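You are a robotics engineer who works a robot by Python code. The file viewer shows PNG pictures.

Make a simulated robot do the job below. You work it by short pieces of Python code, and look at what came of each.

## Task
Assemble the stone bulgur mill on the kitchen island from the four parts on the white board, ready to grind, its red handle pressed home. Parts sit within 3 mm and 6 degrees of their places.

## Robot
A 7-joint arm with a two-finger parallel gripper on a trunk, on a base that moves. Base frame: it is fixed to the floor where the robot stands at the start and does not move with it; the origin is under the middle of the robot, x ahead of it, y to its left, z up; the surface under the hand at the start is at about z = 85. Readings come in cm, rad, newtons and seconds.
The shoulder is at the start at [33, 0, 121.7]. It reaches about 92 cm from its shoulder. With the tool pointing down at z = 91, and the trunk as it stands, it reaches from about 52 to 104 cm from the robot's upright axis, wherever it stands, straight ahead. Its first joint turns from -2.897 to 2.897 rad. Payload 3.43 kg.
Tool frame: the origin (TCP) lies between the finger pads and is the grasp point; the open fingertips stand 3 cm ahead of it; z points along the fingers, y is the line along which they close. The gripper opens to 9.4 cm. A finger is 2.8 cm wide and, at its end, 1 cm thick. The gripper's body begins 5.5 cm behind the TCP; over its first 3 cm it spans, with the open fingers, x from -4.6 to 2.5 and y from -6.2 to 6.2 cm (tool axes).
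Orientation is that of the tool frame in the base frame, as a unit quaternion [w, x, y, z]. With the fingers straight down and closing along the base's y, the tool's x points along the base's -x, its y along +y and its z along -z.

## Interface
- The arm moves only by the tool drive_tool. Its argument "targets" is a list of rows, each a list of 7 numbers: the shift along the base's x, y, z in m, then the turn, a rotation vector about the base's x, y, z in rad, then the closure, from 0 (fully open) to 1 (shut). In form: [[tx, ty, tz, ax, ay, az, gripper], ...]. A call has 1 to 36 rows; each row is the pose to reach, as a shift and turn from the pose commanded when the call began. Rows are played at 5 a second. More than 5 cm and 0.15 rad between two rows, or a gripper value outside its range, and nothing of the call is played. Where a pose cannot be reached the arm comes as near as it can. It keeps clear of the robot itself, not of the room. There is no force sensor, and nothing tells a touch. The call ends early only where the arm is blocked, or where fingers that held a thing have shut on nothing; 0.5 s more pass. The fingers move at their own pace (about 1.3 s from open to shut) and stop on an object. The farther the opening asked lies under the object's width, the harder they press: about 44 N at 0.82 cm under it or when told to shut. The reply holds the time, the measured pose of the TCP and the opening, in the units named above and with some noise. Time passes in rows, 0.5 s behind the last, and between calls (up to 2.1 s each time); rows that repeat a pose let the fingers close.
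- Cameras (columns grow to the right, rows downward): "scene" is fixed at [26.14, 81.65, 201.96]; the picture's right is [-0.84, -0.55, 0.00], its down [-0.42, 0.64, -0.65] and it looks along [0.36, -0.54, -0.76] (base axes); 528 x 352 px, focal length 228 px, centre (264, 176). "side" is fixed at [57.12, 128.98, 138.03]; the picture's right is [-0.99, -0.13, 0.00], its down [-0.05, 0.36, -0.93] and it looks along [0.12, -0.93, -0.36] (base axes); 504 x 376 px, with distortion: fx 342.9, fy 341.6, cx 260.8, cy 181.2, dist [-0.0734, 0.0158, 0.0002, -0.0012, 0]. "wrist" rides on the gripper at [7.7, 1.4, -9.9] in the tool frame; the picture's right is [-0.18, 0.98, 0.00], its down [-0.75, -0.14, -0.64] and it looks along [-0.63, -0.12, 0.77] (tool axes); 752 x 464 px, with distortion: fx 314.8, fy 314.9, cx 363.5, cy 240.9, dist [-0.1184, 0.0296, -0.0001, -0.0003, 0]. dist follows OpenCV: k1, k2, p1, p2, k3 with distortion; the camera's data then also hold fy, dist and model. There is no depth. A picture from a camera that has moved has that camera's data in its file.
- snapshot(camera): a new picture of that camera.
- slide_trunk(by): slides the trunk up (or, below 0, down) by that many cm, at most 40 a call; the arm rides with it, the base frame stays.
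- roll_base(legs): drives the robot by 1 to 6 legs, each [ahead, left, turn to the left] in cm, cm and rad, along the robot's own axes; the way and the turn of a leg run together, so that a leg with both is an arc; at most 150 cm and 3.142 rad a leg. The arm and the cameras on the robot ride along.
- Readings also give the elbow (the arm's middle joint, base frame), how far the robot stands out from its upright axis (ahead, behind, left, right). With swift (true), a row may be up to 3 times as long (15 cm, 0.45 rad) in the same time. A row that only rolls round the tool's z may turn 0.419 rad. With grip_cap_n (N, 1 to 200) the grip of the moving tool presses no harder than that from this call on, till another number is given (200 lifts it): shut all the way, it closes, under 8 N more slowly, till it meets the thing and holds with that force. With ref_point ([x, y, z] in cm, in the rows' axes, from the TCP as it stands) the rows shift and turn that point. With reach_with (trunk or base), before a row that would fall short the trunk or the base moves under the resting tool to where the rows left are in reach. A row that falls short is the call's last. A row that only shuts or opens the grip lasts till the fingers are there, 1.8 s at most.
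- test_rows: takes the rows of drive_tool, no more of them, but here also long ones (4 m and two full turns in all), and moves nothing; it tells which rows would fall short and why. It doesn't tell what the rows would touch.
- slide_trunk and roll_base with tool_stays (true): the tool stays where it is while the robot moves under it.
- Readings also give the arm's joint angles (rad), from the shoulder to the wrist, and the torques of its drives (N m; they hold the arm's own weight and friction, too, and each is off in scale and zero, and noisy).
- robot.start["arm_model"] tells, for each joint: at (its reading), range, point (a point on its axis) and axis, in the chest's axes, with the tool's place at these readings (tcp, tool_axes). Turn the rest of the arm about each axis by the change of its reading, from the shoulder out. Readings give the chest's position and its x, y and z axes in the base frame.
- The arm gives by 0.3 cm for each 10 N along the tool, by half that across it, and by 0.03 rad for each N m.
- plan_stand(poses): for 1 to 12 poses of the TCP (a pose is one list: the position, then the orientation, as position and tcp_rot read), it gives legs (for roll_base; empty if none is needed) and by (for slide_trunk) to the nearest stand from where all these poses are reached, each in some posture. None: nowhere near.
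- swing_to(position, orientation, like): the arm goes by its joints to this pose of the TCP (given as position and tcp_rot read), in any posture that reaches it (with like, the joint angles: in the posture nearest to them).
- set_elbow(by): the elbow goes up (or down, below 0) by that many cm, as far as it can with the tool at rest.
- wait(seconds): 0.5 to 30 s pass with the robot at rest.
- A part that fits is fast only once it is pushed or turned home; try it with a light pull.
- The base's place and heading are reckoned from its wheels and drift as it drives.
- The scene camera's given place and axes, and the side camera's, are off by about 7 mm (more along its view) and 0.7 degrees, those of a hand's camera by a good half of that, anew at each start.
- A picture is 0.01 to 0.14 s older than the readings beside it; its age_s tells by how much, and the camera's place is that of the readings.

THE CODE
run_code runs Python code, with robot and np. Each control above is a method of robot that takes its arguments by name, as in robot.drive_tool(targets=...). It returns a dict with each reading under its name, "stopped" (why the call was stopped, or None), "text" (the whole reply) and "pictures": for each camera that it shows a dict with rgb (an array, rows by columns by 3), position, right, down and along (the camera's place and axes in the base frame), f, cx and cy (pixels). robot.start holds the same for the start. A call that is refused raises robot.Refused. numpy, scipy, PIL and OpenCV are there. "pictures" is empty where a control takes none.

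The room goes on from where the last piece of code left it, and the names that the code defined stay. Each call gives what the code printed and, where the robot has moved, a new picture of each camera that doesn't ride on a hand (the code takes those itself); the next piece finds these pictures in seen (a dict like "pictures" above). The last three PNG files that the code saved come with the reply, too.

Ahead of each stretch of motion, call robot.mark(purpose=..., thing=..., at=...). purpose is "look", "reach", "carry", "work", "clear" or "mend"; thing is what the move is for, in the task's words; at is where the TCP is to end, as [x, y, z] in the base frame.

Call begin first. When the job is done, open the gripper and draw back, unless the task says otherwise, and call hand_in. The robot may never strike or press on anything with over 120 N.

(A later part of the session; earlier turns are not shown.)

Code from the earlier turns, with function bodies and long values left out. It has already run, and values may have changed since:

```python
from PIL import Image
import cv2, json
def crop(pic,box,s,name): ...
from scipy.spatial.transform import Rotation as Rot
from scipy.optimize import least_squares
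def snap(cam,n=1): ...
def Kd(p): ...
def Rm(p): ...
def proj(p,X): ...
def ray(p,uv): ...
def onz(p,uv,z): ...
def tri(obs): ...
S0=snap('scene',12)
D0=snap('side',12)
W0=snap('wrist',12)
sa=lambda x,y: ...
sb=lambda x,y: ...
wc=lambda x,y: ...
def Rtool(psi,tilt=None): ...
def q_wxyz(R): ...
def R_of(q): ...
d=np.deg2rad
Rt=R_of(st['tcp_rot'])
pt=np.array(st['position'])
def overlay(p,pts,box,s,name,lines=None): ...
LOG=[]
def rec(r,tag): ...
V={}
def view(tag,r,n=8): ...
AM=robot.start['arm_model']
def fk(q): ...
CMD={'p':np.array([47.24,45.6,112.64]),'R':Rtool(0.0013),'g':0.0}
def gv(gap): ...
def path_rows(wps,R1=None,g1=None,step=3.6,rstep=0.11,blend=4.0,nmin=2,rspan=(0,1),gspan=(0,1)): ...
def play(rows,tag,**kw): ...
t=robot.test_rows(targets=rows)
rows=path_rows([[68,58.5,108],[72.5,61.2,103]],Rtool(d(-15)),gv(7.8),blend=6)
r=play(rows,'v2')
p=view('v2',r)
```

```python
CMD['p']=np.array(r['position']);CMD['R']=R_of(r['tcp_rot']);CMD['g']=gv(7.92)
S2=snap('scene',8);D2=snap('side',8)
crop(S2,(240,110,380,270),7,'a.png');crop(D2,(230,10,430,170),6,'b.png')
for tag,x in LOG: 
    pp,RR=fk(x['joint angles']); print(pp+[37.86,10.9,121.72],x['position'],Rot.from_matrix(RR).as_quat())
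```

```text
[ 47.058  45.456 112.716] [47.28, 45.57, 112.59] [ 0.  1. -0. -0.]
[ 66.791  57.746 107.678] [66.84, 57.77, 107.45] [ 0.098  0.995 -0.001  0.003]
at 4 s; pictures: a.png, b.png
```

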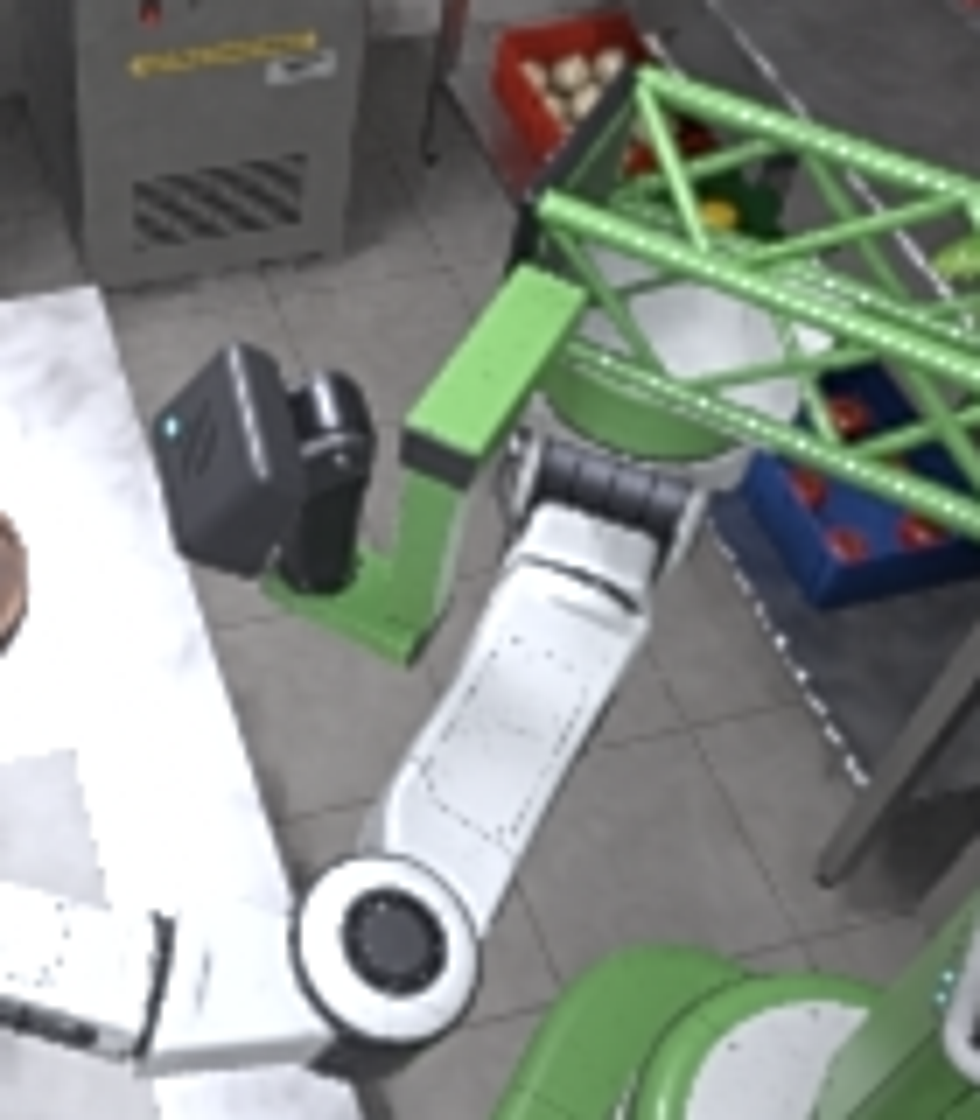

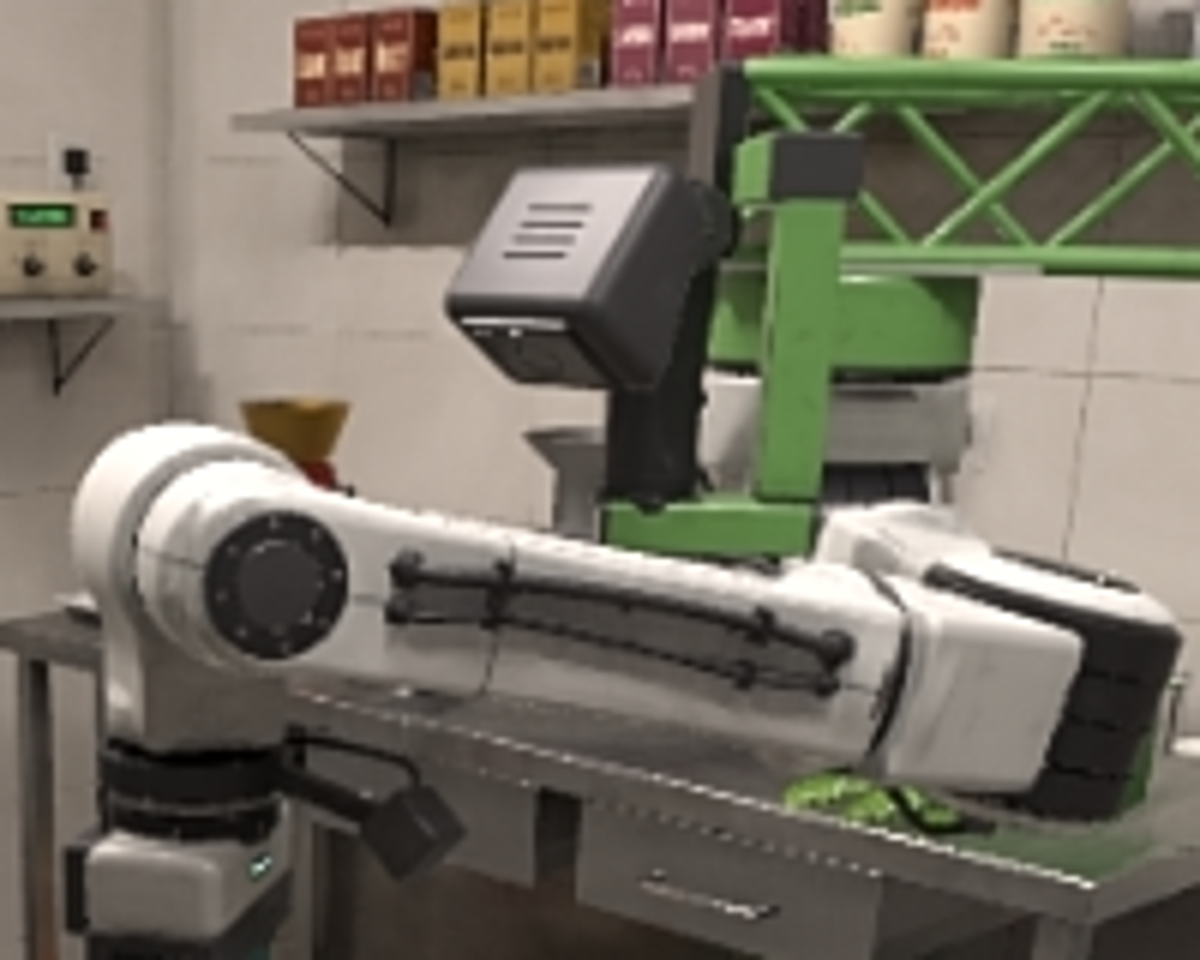

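```python
sa=lambda x,y:np.array([240+x/7-.5,110+y/7-.5]); sb=lambda x,y:np.array([230+x/6-.5,10+y/6-.5])
for n,a,b in [('brk rear-left-bottom',(408,667),(808,556)),('brk front-left-top',(262,580),(604,506)),('top end',(478,456),(862,134)),('head',(154,418),(446,305))]:
    X,e=tri([(S2,sa(*a)),(D2,sb(*b))]);print(n,X-[37.9,10.9,121.7],e)
def test(p,psi,g=None):
    rv=(Rtool(d(psi))*CMD['R'].inv()).as_rotvec()
    return [*map(float,(np.array(p)-CMD['p'])/100),*map(float,rv),CMD['g']]
print(robot.test_rows(targets=[test([72.5,61.2,103],-15),test([73.7,61,89],-15),test([73.7,61,103],-15),test([88.8,21,103],-15)])['text'])
```

```text
brk rear-left-bottom [ 3.851 21.898  3.588] [array([1.15, 1.25]), array([-2.29, -0.92])]
brk front-left-top [13.164 22.592  5.709] [array([1.21, 1.2 ]), array([-2.3 , -1.07])]
top end [ 2.963 20.777 21.519] [array([1.25, 1.24]), array([-2.12, -0.89])]
head [20.696 22.081 14.39 ] [array([1.65, 1.49]), array([-2.84, -1.56])]
every row is in reach
at 4 s; pictures: scene, side
```

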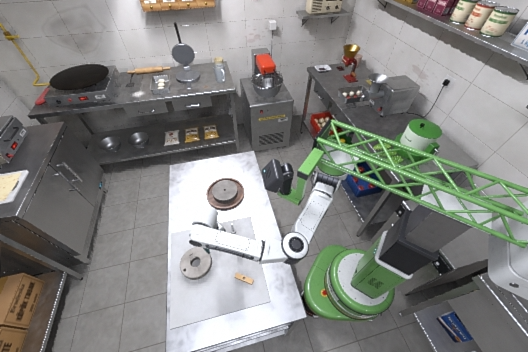

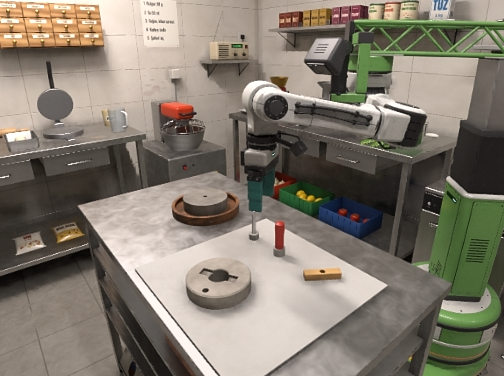

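```python
robot.mark(purpose='reach',thing='upper stone',at=[float(x) for x in CMD['p']])
r=robot.slide_trunk(by=14,tool_stays=True); rec(r,'trunk'); print(r['text'])
```

```text
trunk stopped None | pos [66.7, 57.81, 107.55] rot [0.002, 0.097, 0.995, -0.001] gap 7.92 t 6.8
  q [-1.742, 1.386, 1.522, 1.342, -1.386, -1.574, 0.599] 
  tau [1.88, 19.42, -9.77, 1.11, -1.22, 0.01, 0.02] 
  chest [37.88, 10.91, 135.26] base [5.13, 10.88, -0.003] elbow [35.53, 47.42, 128.67]
clock: 6.8
position: [66.7, 57.81, 107.55]
tcp_rot: [0.002, 0.097, 0.995, -0.001]
finger_gap: 7.92
joint angles: [-1.742, 1.386, 1.522, 1.342, -1.386, -1.574, 0.599]
joint torques: [1.88, 19.42, -9.77, 1.11, -1.22, 0.01, 0.02]
elbow: [35.53, 47.42, 128.67]
trunk travel left (down, up): [-55.0, 6.0]
robot x, y, heading: [5.13, 10.88, -0.003]
stands out: [66.7, 45.0, 57.5, 32.2]
chest position: [37.88, 10.91, 135.26]
chest axes: [[1.0, -0.0012, -0.0001], [0.0012, 1.0, -0.0002], [0.0001, 0.0002, 1.0]]
at 7 s; pictures: scene, side
```

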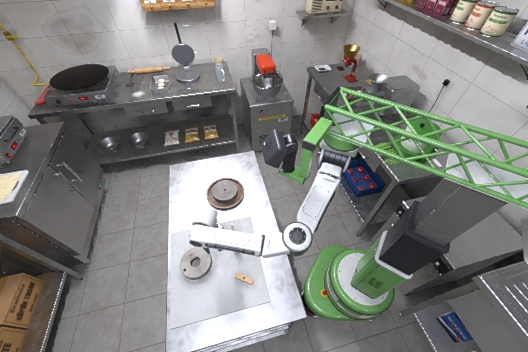

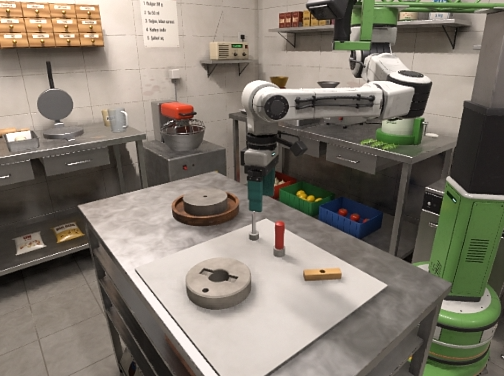

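```python
robot.mark(purpose='reach',thing='upper stone',at=[73,61.6,101])
r=robot.set_elbow(by=-6); rec(r,'elbow')
CMD['p']=np.mean([LOG[-1][1]['position'],LOG[-2][1]['position'],LOG[-3][1]['position']],0);CMD['R']=R_of(r['tcp_rot'])
rows=path_rows([[73,61.6,101]],Rtool(d(-15)),step=3)
print(robot.test_rows(targets=rows)['text'])
r=play(rows,'v3'); p=view('v3',r); crop(p,(0,0,752,464),2,'a.png')
```

```text
elbow stopped None | pos [66.72, 57.78, 107.53] rot [0.003, 0.099, 0.995, -0.003] gap 7.92 t 7.7
  q [-1.723, 1.213, 1.283, 1.356, -1.161, -1.756, 0.653] 
  tau [1.83, 19.96, -8.78, 2.77, -1.19, -0.08, 0.02] 
  chest [37.91, 10.93, 135.29] base [5.13, 10.88, -0.003] elbow [35.94, 46.37, 123.3]
every row is in reach
v3 stopped None | pos [72.99, 61.69, 101.13] rot [-0.001, 0.128, 0.992, -0.002] gap 7.92 t 9.2
  q [-1.494, 1.196, 1.265, 0.949, -1.093, -1.588, 0.862] 
  tau [1.22, 20.98, -7.16, 3.17, -1.18, 0.09, 0.0] 
  chest [37.89, 10.93, 135.3] base [5.13, 10.88, -0.003] elbow [44.33, 45.65, 122.94]
  cmd [ 73.   61.6 101. ] err [-0.01  0.09  0.13] roterr [-0.004  0.003  0.005]
  cam in tool [  7.628   1.351 -10.035]
at 9 s; pictures: scene, side, a.png
```

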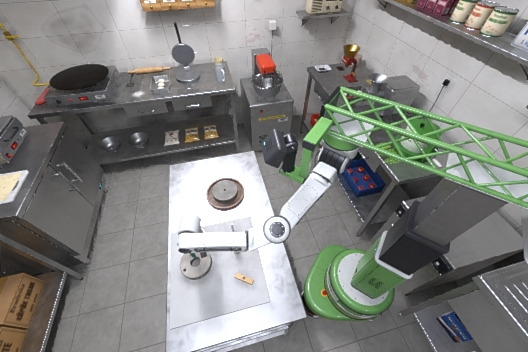

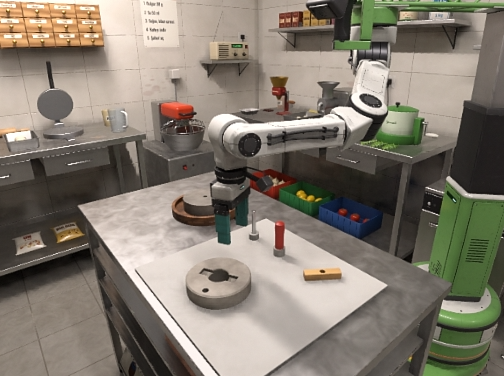

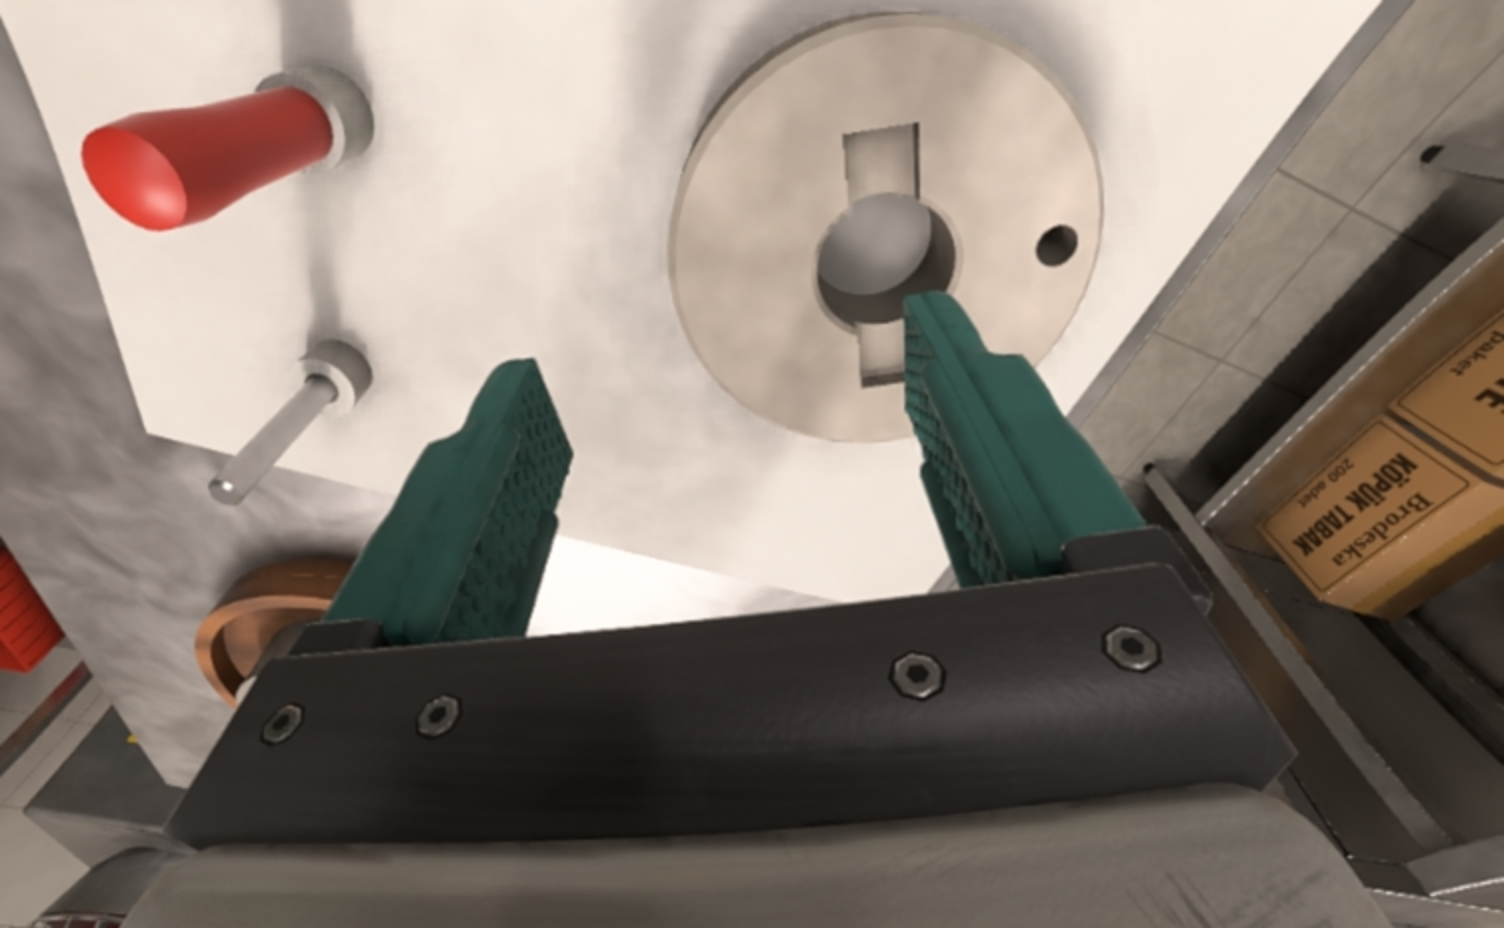

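```python
V['v0']=W0;W0['gap']=9.4
def gam(p,g=.6):
    q=dict(p); q['rgb']=(255*(p['rgbf']/255)**g).astype(np.uint8); return q
def tiles(items,name,s=8,h=20,cols=5):
    ims=[]
    for it in items:
        p,c=it[0],it[1]
        x,y=int(round(c[0])),int(round(c[1]))
        im=np.array(Image.fromarray(p['rgb']).crop((x-h,y-h,x+h,y+h)).resize((2*h*s,2*h*s),Image.BICUBIC))
        u=(np.array(c)+.5-[x-h,y-h])*s-.5
        cv2.circle(im,(int(round(u[0])),int(round(u[1]))),2,(255,0,255),-1)
        cv2.putText(im,'%.1f,%.1f'%tuple(c),(3,12),0,.4,(0,0,255),1); im[0]=255;im[:,0]=255
        ims.append(im)
    while len(ims)%cols: ims.append(np.zeros_like(ims[0]))
    Image.fromarray(np.vstack([np.hstack(ims[i:i+cols]) for i in range(0,len(ims),cols)])).save(name)
g1=gam(V['v1']);g3=gam(V['v3'])
tiles([(g1,(251,182)),(g1,(271,228)),(g1,(470,145)),(g1,(469,201)),(g3,(266.5,179)),(g3,(286,227)),(g3,(452,148)),(g3,(452,204))],'a.png',cols=4)
crop(V['v3'],(325,0,565,230),5,'b.png')
crop(V['v3'],(30,20,210,260),5,'c.png')
```

```text
at 9 s; pictures: a.png, b.png, c.png
```

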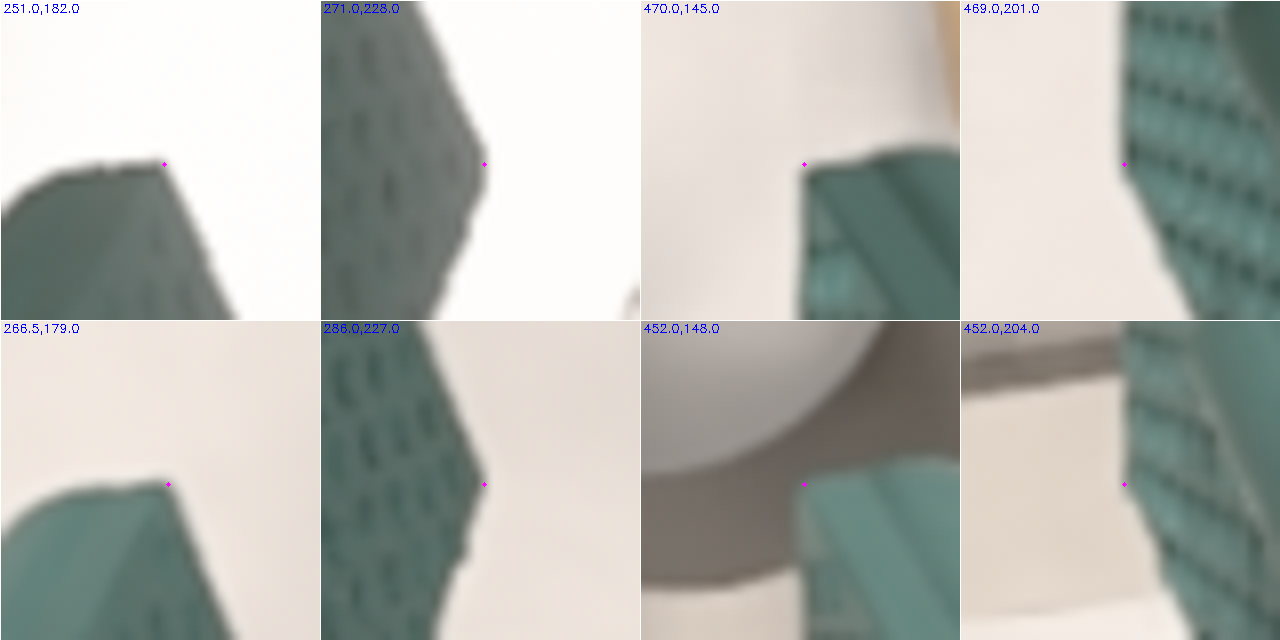

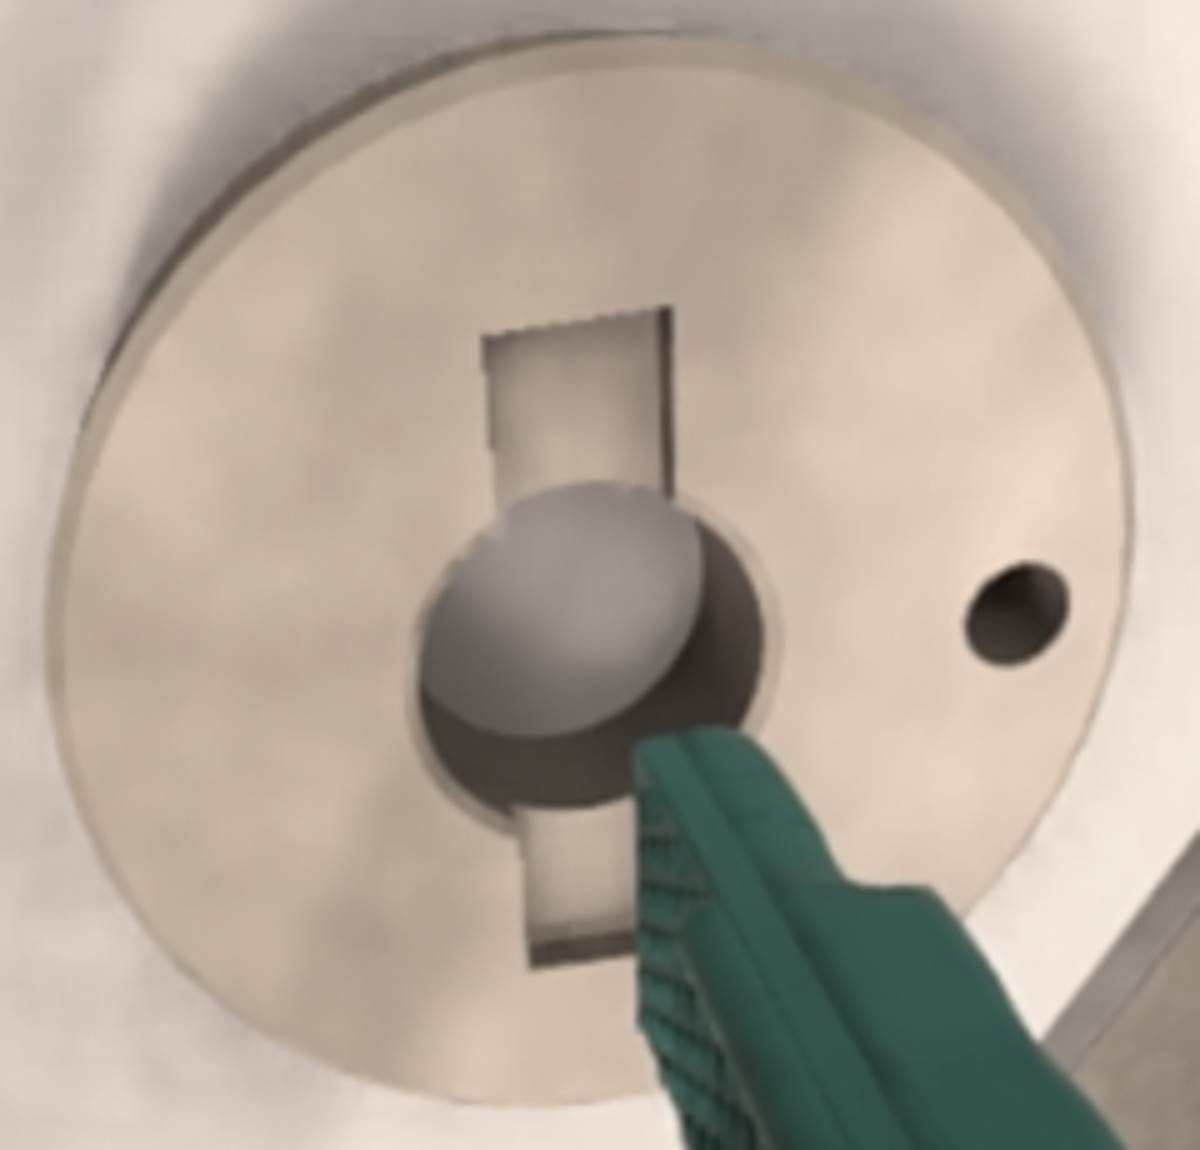

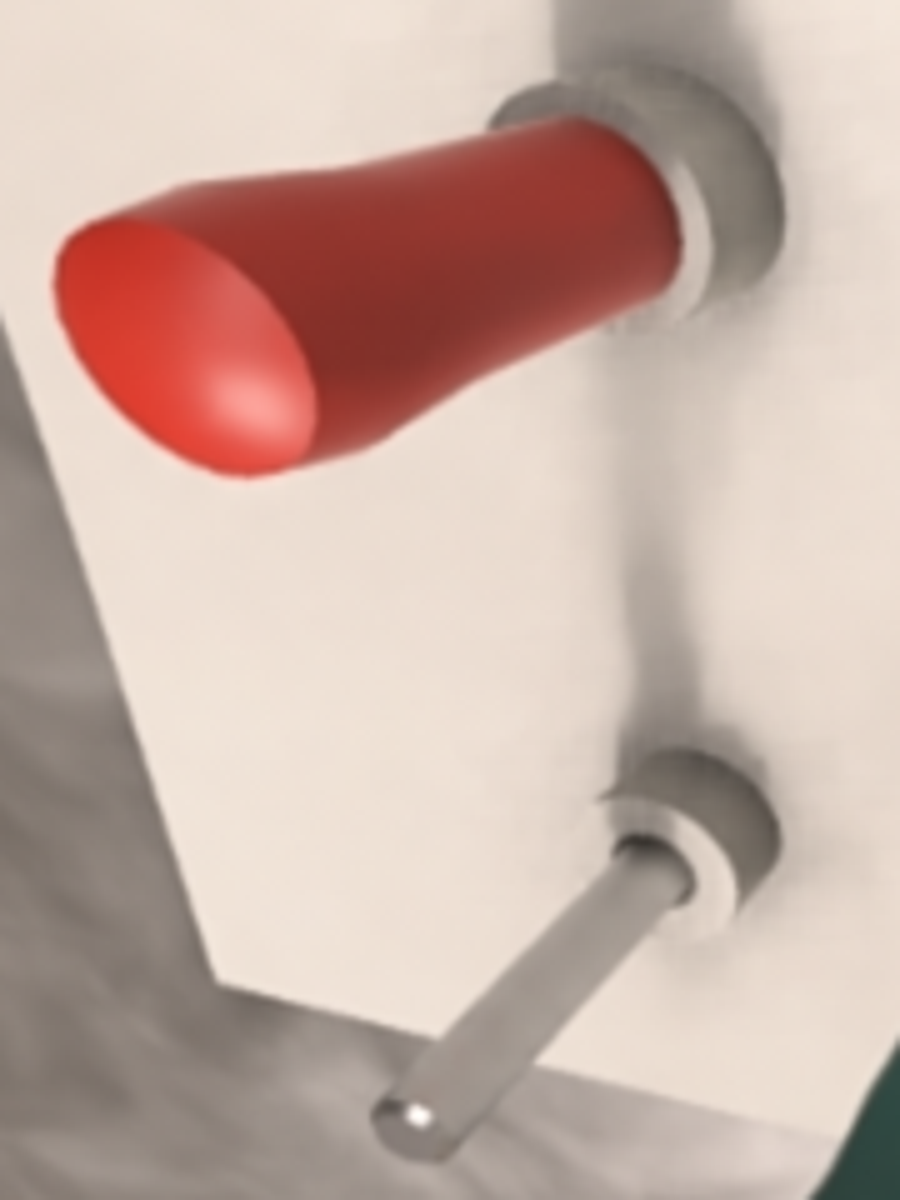

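```python
V['S']=S0;V['D']=D0
OBS={
'bA':{'v0':(364.5,261.3),'v1':(289,247),'v2':(156.5,201),'v3':(73,216),'D':(265.7,217.8),'S':(250.2,216.6)},
'bC':{'v1':(718,176),'S':(170,328.5)},
'bD':{'v2':(466,292),'S':(171,233),'D':(135,268.5)},
'barh':{'v0':(587.5,136),'v1':(497,105.5),'D':(321.8,270.8),'S':(243.5,277.2)},
'bar1':{'v0':(578.2,102.3),'v1':(479,67)},
'bar2':{'v0':(597.8,95.8),'v1':(501,60)},
'bar3':{'v0':(595.5,165),'v1':(512,139)},
'hh':{'v2':(541.5,152.3),'v3':(527.9,122.3),'D':(204.9,289.7),'S':(184.2,269.4)},
'sl1':{'v2':(473,111),'v3':(420.8,66.7)},
'sl2':{'v2':(499.7,107.8),'v3':(459,60.6)},
'sl3':{'v3':(430.5,193.5),'D':(203.5,267.5)},
'leg':{'v2':(688,104.3),'v3':(715.5,76.5)},
}
it=[(V[v],uv) for k,o in OBS.items() for v,uv in o.items()]
tiles(it,'a.png',s=8,h=12,cols=8)
```

```text
at 9 s; pictures: a.png
```

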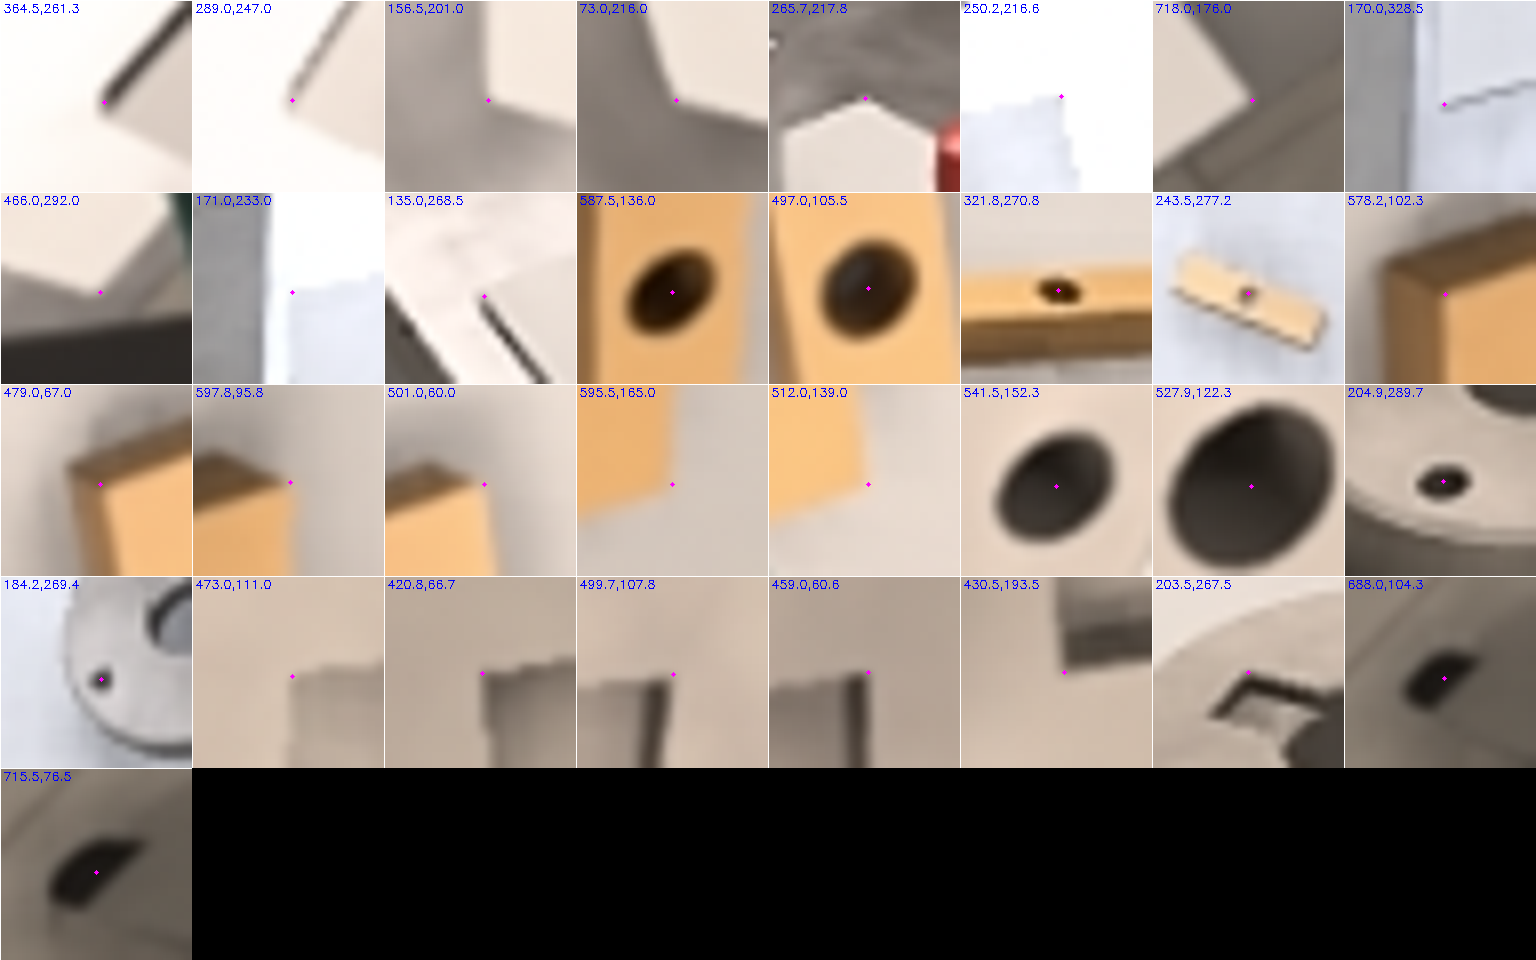

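```python
OBS['bA']['v0']=(364.2,262.2);OBS['bA']['v1']=(288.7,247.6);OBS['bD']['v2']=(465.8,292.4);OBS['barh']['v0']=(587.3,136);OBS['barh']['v1']=(497.1,105.6);OBS['hh']['v2']=(541.2,152.3)
OBS['bar2']['v1']=(500.7,59.6);OBS['sl2']['v2']=(499.6,108.1);OBS['sl3']['D']=(203.3,267.8)
OBS['low']={'S':(160+453/7-.5,160+208/7-.5),'D':(150+331/6-.5,170+158/6-.5)}
FING=[(9.4,1,-1,(250.8,181.6)),(9.4,-1,-1,(271.5,228.3)),(9.4,1,1,(469.9,145.3)),(9.4,-1,1,(468.8,201.8)),(7.92,1,-1,(266.7,178.8)),(7.92,-1,-1,(286.3,226.6)),(7.92,1,1,(451.3,147.8)),(7.92,-1,1,(451.9,204.0))]
for k in ['v0','v1','v2','v3']:
    p=V[k]; print((p['Rt'].inv()*Rot.from_matrix(Rm(p))).as_rotvec())
MR=Rot.from_matrix([ (V[k]['Rt'].inv()*Rot.from_matrix(Rm(V[k]))).as_matrix() for k in ['v0','v1','v2','v3']]).mean()
MT=np.array([7.65,1.40,-10.05])
def toolpose(p):
    R=Rot.from_matrix(Rm(p))*MR.inv(); return p['position']-R.apply(MT),R
def mkcam(p,pos,R):
    q=dict(p);q['position']=pos;M=R.as_matrix();q['right'],q['down'],q['along']=M.T;return q
def fproj(p,pos,M,X):
    Xc=(np.atleast_2d(X)-pos)@M; x=Xc[:,0]/Xc[:,2];y=Xc[:,1]/Xc[:,2];r2=x*x+y*y
    k=p.get('dist',np.zeros(5)); f=1+k[0]*r2+k[1]*r2*r2
    xd=x*f+2*k[2]*x*y+k[3]*(r2+2*x*x); yd=y*f+k[2]*(r2+2*y*y)+2*k[3]*x*y
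    return np.c_[p['f']*xd+p['cx'],p.get('fy',p['f'])*yd+p['cy']]
PAR={'mount':np.zeros(6),'S':np.zeros(6),'D':np.zeros(6),'fing':np.array([1.4,3.0,0.0])}
def mount(P): return MT+P['mount'][:3],Rot.from_rotvec(P['mount'][3:])*MR
def toolP(P,v):
    t,R=V[v].setdefault('_tp',None) or toolpose(V[v]); V[v]['_tp']=(t,R)
    e=P.get(v,np.zeros(6)); return t+e[:3],Rot.from_rotvec(e[3:])*R
def camP(P,v):
    p=V[v]
    if v[0] in 'SD': return p['position']+P[v[0]][:3],Rot.from_rotvec(P[v[0]][3:])*Rot.from_matrix(Rm(p))
    t,R=toolP(P,v); mt,mr=mount(P); return t+R.apply(mt),R*mr
def cam(v): return mkcam(V[v],*camP(PAR,v))
def tcam(v): return mkcam(V[v],*mount(PAR))
EXTRA=[]
def BA(verbose=True,sp=.03,sr=.0007):
    for k,o in OBS.items():
        if 'X'+k not in PAR: PAR['X'+k]=tri([(V[v],np.array(uv)) for v,uv in o.items()])[0]
        for v in o:
            if v[0] not in 'SD': PAR.setdefault(v,np.zeros(6))
    keys=list(PAR);sz=np.cumsum([0]+[len(PAR[k]) for k in keys])
    un=lambda x:{k:x[sz[i]:sz[i+1]] for i,k in enumerate(keys)}
    def res(x,show=False):
        P=un(x);out=[];C={}
        def gc(v):
            if v not in C: a,b=camP(P,v);C[v]=(a,b.as_matrix())
            return C[v]
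        for k,o in OBS.items():
            for v,uv in o.items():
                e=fproj(V[v],*gc(v),P['X'+k])[0]-uv; out.append(e/.4)
                if show and np.abs(e).max()>.7: print('  res',k,v,e)
        mt,mr=mount(P);f=P['fing']
        e=fproj(W0,mt,mr.as_matrix(),np.array([[sx*f[0],sy*(g/2+f[2]),f[1]] for g,sx,sy,uv in FING]))-np.array([a[3] for a in FING]); out.append(e.ravel()/.5)
        if show: print('fing',e.ravel().round(1))
        out.append((f-[1.4,3,0])/[.15,.1,.05])
        out.append(P['mount']/[.3,.3,.3,.006,.006,.006])
        for c in 'SD': out.append(P[c]/[.7,.7,.7,.012,.012,.012])
        for v in P:
            if v in V and v[0] not in 'SD': out.append(P[v]/([.2,.2,sp,sr,sr,.003] if v=='v0' else [sp]*3+[sr]*3))
        for grp in PLANES:
            z=np.array([P['X'+k][2] for k in grp]); out.append((z-z.mean())/.01)
        for fn in EXTRA: out.append(fn(P,gc,show))
        return np.concatenate(out)
    s=least_squares(res,np.concatenate([PAR[k] for k in keys]),loss='soft_l1',f_scale=2,x_scale='jac')
    PAR.update(un(s.x)); res(s.x,True); sd=un(np.sqrt(np.diag(np.linalg.pinv(s.jac.T@s.jac))))
    print('cost',s.cost,len(s.fun))
    if verbose:
        for k in keys:
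            if verbose is True or k in verbose: print(k,PAR[k].round(4),'+-',sd[k].round(3))
PLANES=[['bA','bC','bD'],['barh','bar1','bar2','bar3'],['hh','sl1','sl2','sl3']]
np.set_printoptions(precision=4)
BA()
```

```text
[-0.505 -0.609  1.677]
[-0.505 -0.608  1.677]
[-0.502 -0.61   1.678]
[-0.506 -0.607  1.676]
  res bA v1 [-0.4041  0.9854]
fing [-0.1 -0.3  0.7  0.8 -0.2  0.4 -0.5 -0.7 -0.4 -0.4  0.   0.4  0.3  0.5  0.3 -0.7]
cost 32.1841992442551 142
mount [-0.5542  0.0486  0.8836  0.0067 -0.0007 -0.0075] +- [0.082 0.041 0.16  0.002 0.003 0.002]
S [ 0.1869 -0.0878 -0.4994  0.0024  0.0037 -0.0087] +- [0.574 0.597 0.561 0.005 0.005 0.004]
D [-0.217   0.2678  0.006   0.0053 -0.0087  0.0094] +- [0.399 0.354 0.474 0.005 0.005 0.004]
fing [1.3588 2.9304 0.0244] +- [0.018 0.107 0.044]
XbA [69.296  29.8292 85.927 ] +- [0.112 0.107 0.191]
v0 [ 0.1049  0.0086 -0.0002 -0.     -0.0001  0.0006] +- [0.074 0.087 0.029 0.001 0.001 0.002]
v1 [ 0.0072 -0.0081  0.013  -0.0004 -0.0003  0.0001] +- [0.029 0.029 0.03  0.001 0.001 0.001]
v2 [-0.0325  0.0636  0.0058  0.0011  0.0001  0.0001] +- [0.029 0.039 0.028 0.001 0.001 0.001]
v3 [ 0.0203 -0.0453 -0.0182 -0.0004  0.0001 -0.0003] +- [0.029 0.036 0.03  0.001 0.001 0.001]
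XbC [66.6334 92.3652 85.9279] +- [0.158 0.248 0.192]
XbD [99.2716 61.6773 85.9278] +- [0.173 0.107 0.192]
Xbarh [52.112  59.1724 87.779 ] +- [0.111 0.102 0.229]
Xbar1 [47.952  57.1404 87.7797] +- [0.105 0.093 0.229]
Xbar2 [47.5288 59.2731 87.7791] +- [0.104 0.103 0.229]
Xbar3 [56.1823 61.1921 87.7798] +- [0.129 0.118 0.229]
Xhh [77.3108 71.7927 89.5939] +- [0.111 0.091 0.204]
Xsl1 [71.2336 66.2245 89.5941] +- [0.088 0.062 0.205]
Xsl2 [71.7943 68.4536 89.5938] +- [0.089 0.072 0.205]
Xsl3 [80.0093 64.0131 89.5938] +- [0.126 0.065 0.205]
Xleg [134.139  167.5254  -1.9519] +- [5.461 8.098 8.85 ]
Xlow [91.0785 25.1477 90.7578] +- [0.289 0.467 0.401]
at 9 s; pictures: none, as the robot has not moved
```

```python
from scipy.ndimage import map_coordinates, gaussian_filter1d
def circ(c,r,ang,R=None):
    a=np.deg2rad(ang); X=np.c_[r*np.cos(a),r*np.sin(a),0*a]
    return (X if R is None else R.apply(X))+c
def edges(p,uv,nrm,w=3,sign=0,thr=3,ch=None):
    G=p['rgbf'].mean(2) if ch is None else p['rgbf']@np.array(ch,float)
    s=np.arange(-w-1,w+1.01,.1);out=[];ok=[]
    for u,n in zip(uv,nrm):
        t=np.array([-n[1],n[0]])
        prof=np.mean([map_coordinates(G,[(u[1]+s*n[1]+k*t[1]),(u[0]+s*n[0]+k*t[0])],order=1,mode='nearest') for k in(-1,0,1)],0)
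        g=gaussian_filter1d(prof,6,order=1)*10; g=np.abs(g) if sign==0 else g*sign
        i=np.argmax(g[10:-10])+10
        out.append(u+s[i]*n); ok.append(g[i]>thr and 10<i<len(s)-11)
    return np.array(out),np.array(ok)
def circ_edges(p,c,r,ang,R=None,**kw):
    ang=np.array(ang,float); uv=proj(p,circ(c,r,ang,R)); t=proj(p,circ(c,r,ang+.5,R))-uv; n=np.c_[t[:,1],-t[:,0]]; n/=np.linalg.norm(n,axis=1,keepdims=True)
    o=proj(p,circ(c,r*1.01,ang,R))-uv; n*=np.sign((n*o).sum(1))[:,None]
    e,ok=edges(p,uv,n,**kw); return e[ok]
def fitc(XY,r=None):
    c=XY.mean(0)
    if r is None:
        s=least_squares(lambda x:np.linalg.norm(XY-x[:2],axis=1)-x[2],[*c,np.linalg.norm(XY-c,axis=1).mean()],loss='soft_l1',f_scale=.02); return s.x,np.median(np.abs(s.fun))
    s=least_squares(lambda x:np.linalg.norm(XY-x[:2],axis=1)-r[2],r[:2],loss='soft_l1',f_scale=.02); return np.r_[s.x,r[2]],np.median(np.abs(s.fun))
def fit_circle(p,c,r,ang,it=3,w=4,fixr=False,**kw):
    c=np.array(c,float)
    for i in range(it):
        e=circ_edges(p,c,r,ang,w=w if i==0 else min(w,2),**kw); x,m=fitc(onz(p,e,c[2])[:,:2],[*c[:2],r] if fixr else None); c[:2]=x[:2]; r=x[2]
    return c,r,m,e
c3=cam('v3');c2=cam('v2')
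bb=lambda L:np.array(L)/5+[325,0]-.5
zt=89.594
print('topface',fitc(onz(c3,bb([(640,66),(64,620),(1122,520),(200,262),(330,152),(1080,335)]),zt)[:,:2]))
print('outer',fitc(onz(c3,bb([(640,36),(46,620),(1135,520),(560,1105),(200,985),(1080,752),(300,150)]),zt-.25)[:,:2]))
print('eye top',fitc(onz(c3,bb([(763,640),(740,560),(748,715),(418,690),(450,775),(430,610)]),zt-.2)[:,:2]))
print('eye bot',fitc(onz(c3,bb([(540,736),(702,560),(660,680),(440,700)]),85.93)[:,:2]))
for z in (88.6,88.8,89):print('slot floor',z,fitc(onz(c3,bb([(600,481),(530,495),(660,495),(560,808),(620,801),(525,806)]),z)[:,:2]))
s1,s2,s3=[PAR['Xsl%d'%i] for i in(1,2,3)]
print('slot',(s2+s3)/2,np.linalg.norm(s1-s2),np.linalg.norm(s1-s3),np.rad2deg(np.arctan2(*(s3-s1)[1::-1])))
hh=fit_circle(c3,PAR['Xhh'],.75,range(0,360,10),sign=1);print(hh[:3], np.linalg.norm(hh[0]-(s2+s3)/2))
bh=fit_circle(cam('v1'),PAR['Xbarh'],.65,range(0,360,15),sign=1);print(bh[:3])
b1,b2,b3=[PAR['Xbar%d'%i] for i in(1,2,3)];print(np.linalg.norm(b1-b2),np.linalg.norm(b3-b2))
cD=cam('D');cS=cam('S')
l=fit_circle(cD,PAR['Xlow'],7.4,range(10,170,5),sign=-1);print(l[:3])
overlay(cD,l[3],(160,175,250,235),12,'a.png',[proj(cD,circ(PAR['Xlow'],7.4,np.arange(361)))])
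```

```text
topface (array([75.705 , 66.2124,  7.0916]), np.float64(0.0470956799566169))
outer (array([75.8742, 66.2285,  7.4244]), np.float64(0.013669194938073836))
eye top (array([75.8916, 66.2157,  2.3755]), np.float64(0.014755517090964565))
eye bot (array([76.0122, 66.2415,  2.3486]), np.float64(0.006039938395877575))
slot floor 88.6 (array([75.9668, 66.1932,  2.3849]), np.float64(0.012612611485157466))
slot floor 88.8 (array([75.8799, 66.1807,  2.3629]), np.float64(0.012508785046376758))
slot floor 89 (array([75.793 , 66.1683,  2.3409]), np.float64(0.012404781127212772))
slot [75.9018 66.2333 89.5938] 2.298568971343417 9.050054302767 -14.143568907447895
(array([77.3335, 71.8092, 89.5939]), np.float64(0.7026128483119428), np.float64(0.0008097159895076866)) 5.756737329571839
(array([52.1343, 59.1713, 87.779 ]), np.float64(0.6361343270589151), np.float64(0.00872296919352794))
2.1742659115206484 8.8637850021926
(array([90.9312, 25.2576, 90.7578]), np.float64(7.520622546339111), np.float64(0.05256489631648753))
at 9 s; pictures: a.png
```

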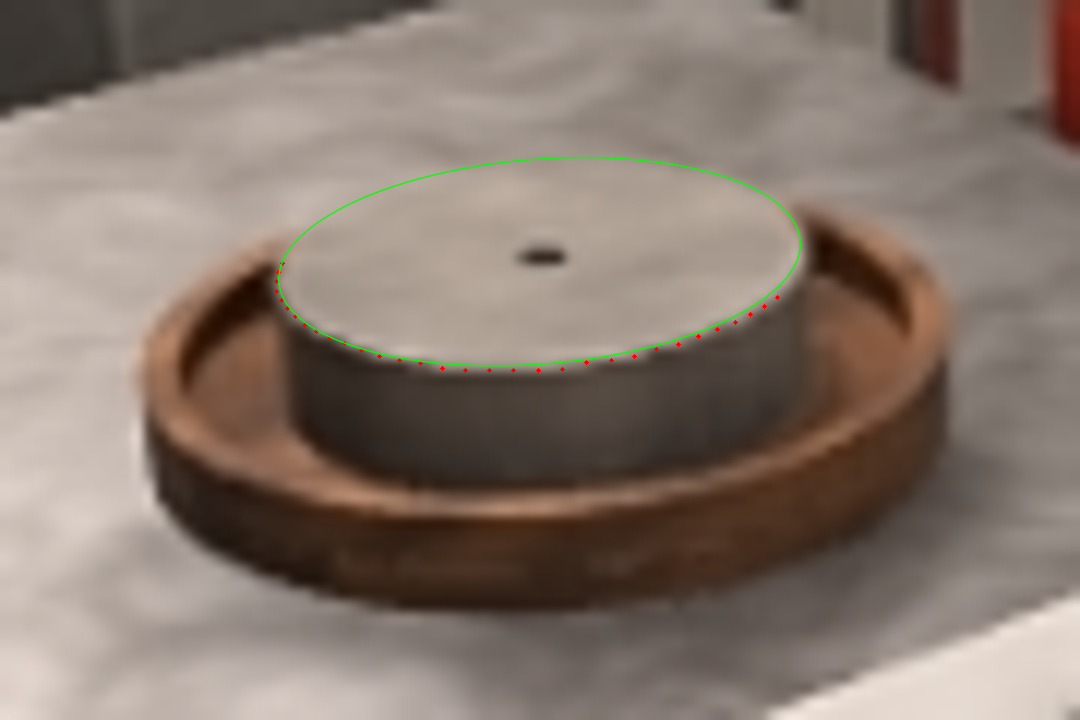

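```python
psi=d(-14.15); C0=np.array([75.90,66.23]); G=np.r_[C0-4.68*np.array([-np.sin(psi),np.cos(psi)]),89.45]
robot.mark(purpose='reach',thing='upper stone',at=G.tolist())
rows=path_rows([G+[0,-.05,7],G+[0,-.05,0]],Rtool(psi),step=2.4,blend=2.5,rspan=(0,.5))
t=robot.test_rows(targets=rows)['text'];print(t)
if t.startswith('every'):
    r=play(rows,'v4'); p=view('v4',r); crop(p,(0,0,752,464),2,'a.png'); print(toolpose(p)[0])
```

```text
every row is in reach
v4 stopped None | pos [74.8, 61.54, 89.63] rot [0.001, 0.121, 0.993, 0.002] gap 7.92 t 11.0
  q [-1.332, 1.08, 1.222, 0.611, -1.011, -1.354, 0.988] 
  tau [0.83, 22.19, -4.69, 3.53, -1.16, -0.01, 0.0] 
  chest [37.9, 10.93, 135.3] base [5.13, 10.88, -0.003] elbow [49.0, 42.59, 119.32]
  cmd [74.7559 61.642  89.45  ] err [ 0.0441 -0.102   0.18  ] roterr [ 0.0037 -0.0025  0.0045]
  cam in tool [  7.6501   1.5867 -10.0249]
[74.8255 61.7255 89.5907]
at 11 s; pictures: scene, side, a.png
```

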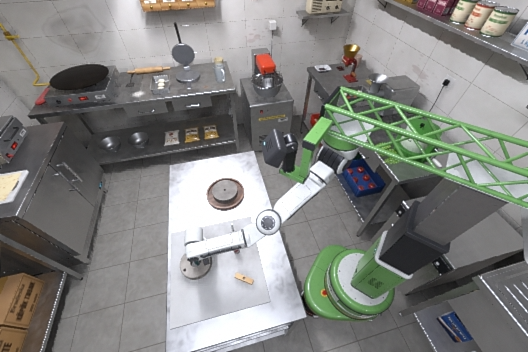

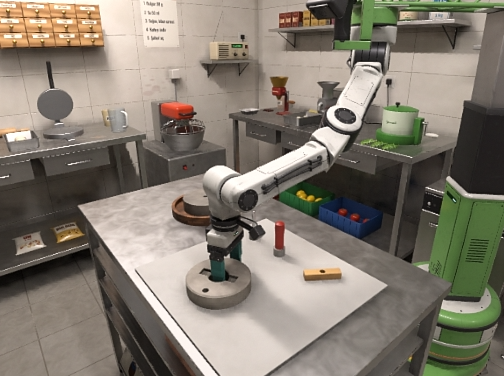

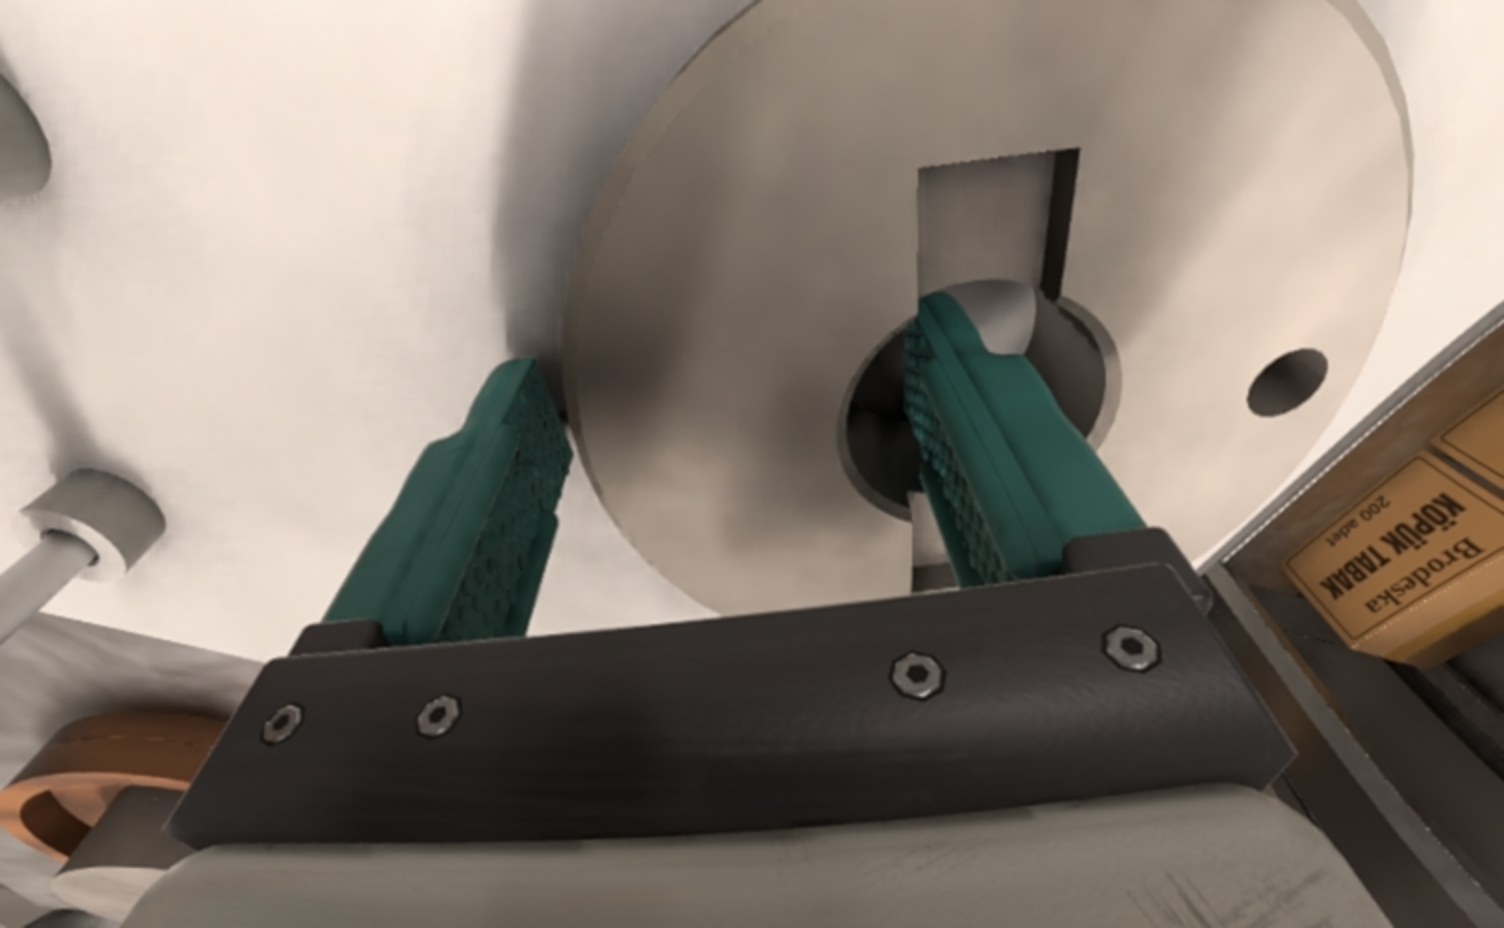

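```python
def hole_obs(v,c,r,sign=1,ang=range(0,360,10),w=5):
    p=cam(v); h=fit_circle(p,c,r,ang,sign=sign,w=w); return tuple(proj(p,h[0])[0]),h
for v in ['v2','v3','v4']:
    c=onz(cam(v),(643.5,190.5),zt) if v=='v4' else PAR['Xhh']
    OBS['hh'][v],h=hole_obs(v,c,.7);print(v,OBS['hh'][v],h[:3])
OBS['sl1']['v4']=(458.7,83.9);OBS['sl2']['v4']=(539.6,73.2)
tiles([(V['v4'],OBS['sl1']['v4']),(V['v4'],OBS['sl2']['v4'])],'a.png',cols=2)
BA()
```

```text
v2 (np.float64(541.4931699155368), np.float64(152.565587648845)) (array([77.3311, 71.7854, 89.5939]), np.float64(0.6840880730526795), np.float64(0.0005757826907112351))
v3 (np.float64(528.0126438308195), np.float64(122.63472510989213)) (array([77.3332, 71.8091, 89.5939]), np.float64(0.7023113614414838), np.float64(0.00342701324717265))
v4 (np.float64(642.9475887327804), np.float64(191.5456686837058)) (array([77.2542, 71.8649, 89.594 ]), np.float64(0.7104375056753727), np.float64(0.0034264915423949383))
  res bA v1 [-0.4455  1.1236]
fing [-0.  -0.3  0.6  0.9 -0.2  0.3 -0.5 -0.7 -0.4 -0.4  0.   0.5  0.3  0.4  0.3 -0.7]
cost 33.57188756659804 154
mount [-0.585   0.0125  0.8669  0.0044  0.0019 -0.0084] +- [0.077 0.035 0.157 0.002 0.002 0.002]
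S [ 0.1527 -0.0591 -0.265   0.0036  0.0044 -0.009 ] +- [0.571 0.595 0.526 0.005 0.005 0.004]
D [-0.1521  0.4019  0.0705  0.0062 -0.0077  0.009 ] +- [0.382 0.301 0.448 0.004 0.005 0.004]
fing [1.3572 2.9352 0.0236] +- [0.018 0.106 0.043]
XbA [69.2845 29.8732 85.8198] +- [0.096 0.099 0.178]
v0 [ 0.1164 -0.0329 -0.0007 -0.0001 -0.0001  0.0011] +- [0.074 0.08  0.029 0.001 0.001 0.002]
v1 [ 0.0102 -0.009   0.0128 -0.0005 -0.0003  0.0001] +- [0.03  0.029 0.03  0.001 0.001 0.001]
v2 [-0.0344  0.0686  0.0042  0.0012  0.0001  0.0001] +- [0.028 0.037 0.027 0.001 0.001 0.001]
v3 [ 0.0128 -0.0095 -0.0169 -0.0002  0.0002 -0.0003] +- [0.023 0.024 0.029 0.001 0.001 0.001]
XbC [66.643  92.6087 85.8211] +- [0.153 0.2   0.178]
XbD [99.2935 61.7636 85.8207] +- [0.15  0.092 0.178]
Xbarh [52.0765 59.2497 87.7126] +- [0.102 0.087 0.211]
Xbar1 [47.9093 57.21   87.7134] +- [0.096 0.08  0.211]
Xbar2 [47.4843 59.3507 87.7127] +- [0.095 0.088 0.211]
Xbar3 [56.1502 61.2738 87.7134] +- [0.118 0.102 0.211]
Xhh [77.3462 71.8961 89.522 ] +- [0.092 0.063 0.17 ]
Xsl1 [71.2231 66.304  89.5222] +- [0.073 0.041 0.171]
Xsl2 [71.7864 68.5213 89.5213] +- [0.075 0.047 0.171]
Xsl3 [80.0221 64.0762 89.5215] +- [0.097 0.052 0.171]
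Xleg [133.8154 167.8787  -1.7557] +- [5.453 8.174 8.904]
Xlow [91.0962 25.1723 90.6355] +- [0.278 0.467 0.394]
v4 [ 0.0048 -0.0299  0.0006  0.     -0.      0.    ] +- [0.027 0.028 0.028 0.001 0.001 0.001]
at 11 s; pictures: a.png
```

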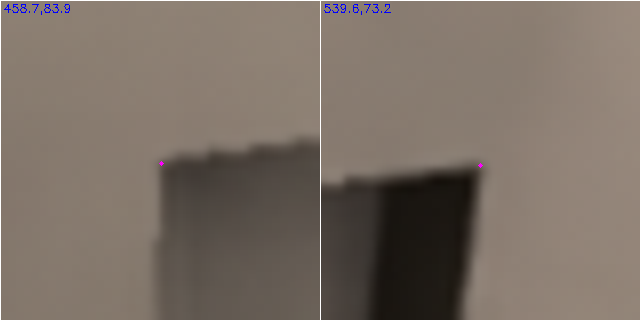

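```python
r=play([[0,0,0,0,0,0,1.0]],'v5'); p=view('v5',r); crop(p,(0,0,752,464),2,'a.png'); print(toolpose(p)[0])
```

```text
v5 stopped None | pos [74.75, 61.64, 89.57] rot [-0.001, 0.119, 0.993, 0.0] gap 5.71 t 12.3
  q [-1.33, 1.08, 1.22, 0.607, -1.009, -1.356, 0.984] 
  tau [3.64, 20.94, -4.66, 4.27, -1.69, 0.3, 0.42] 
  chest [37.89, 10.94, 135.3] base [5.13, 10.88, -0.003] elbow [49.49, 42.53, 119.26]
  cmd [74.7559 61.642  89.45  ] err [-0.0059 -0.002   0.12  ] roterr [0.0002 0.002  0.0084]
  cam in tool [  7.6651   1.473  -10.0652]
[74.7556 61.7426 89.5785]
at 12 s; pictures: scene, side, a.png
```

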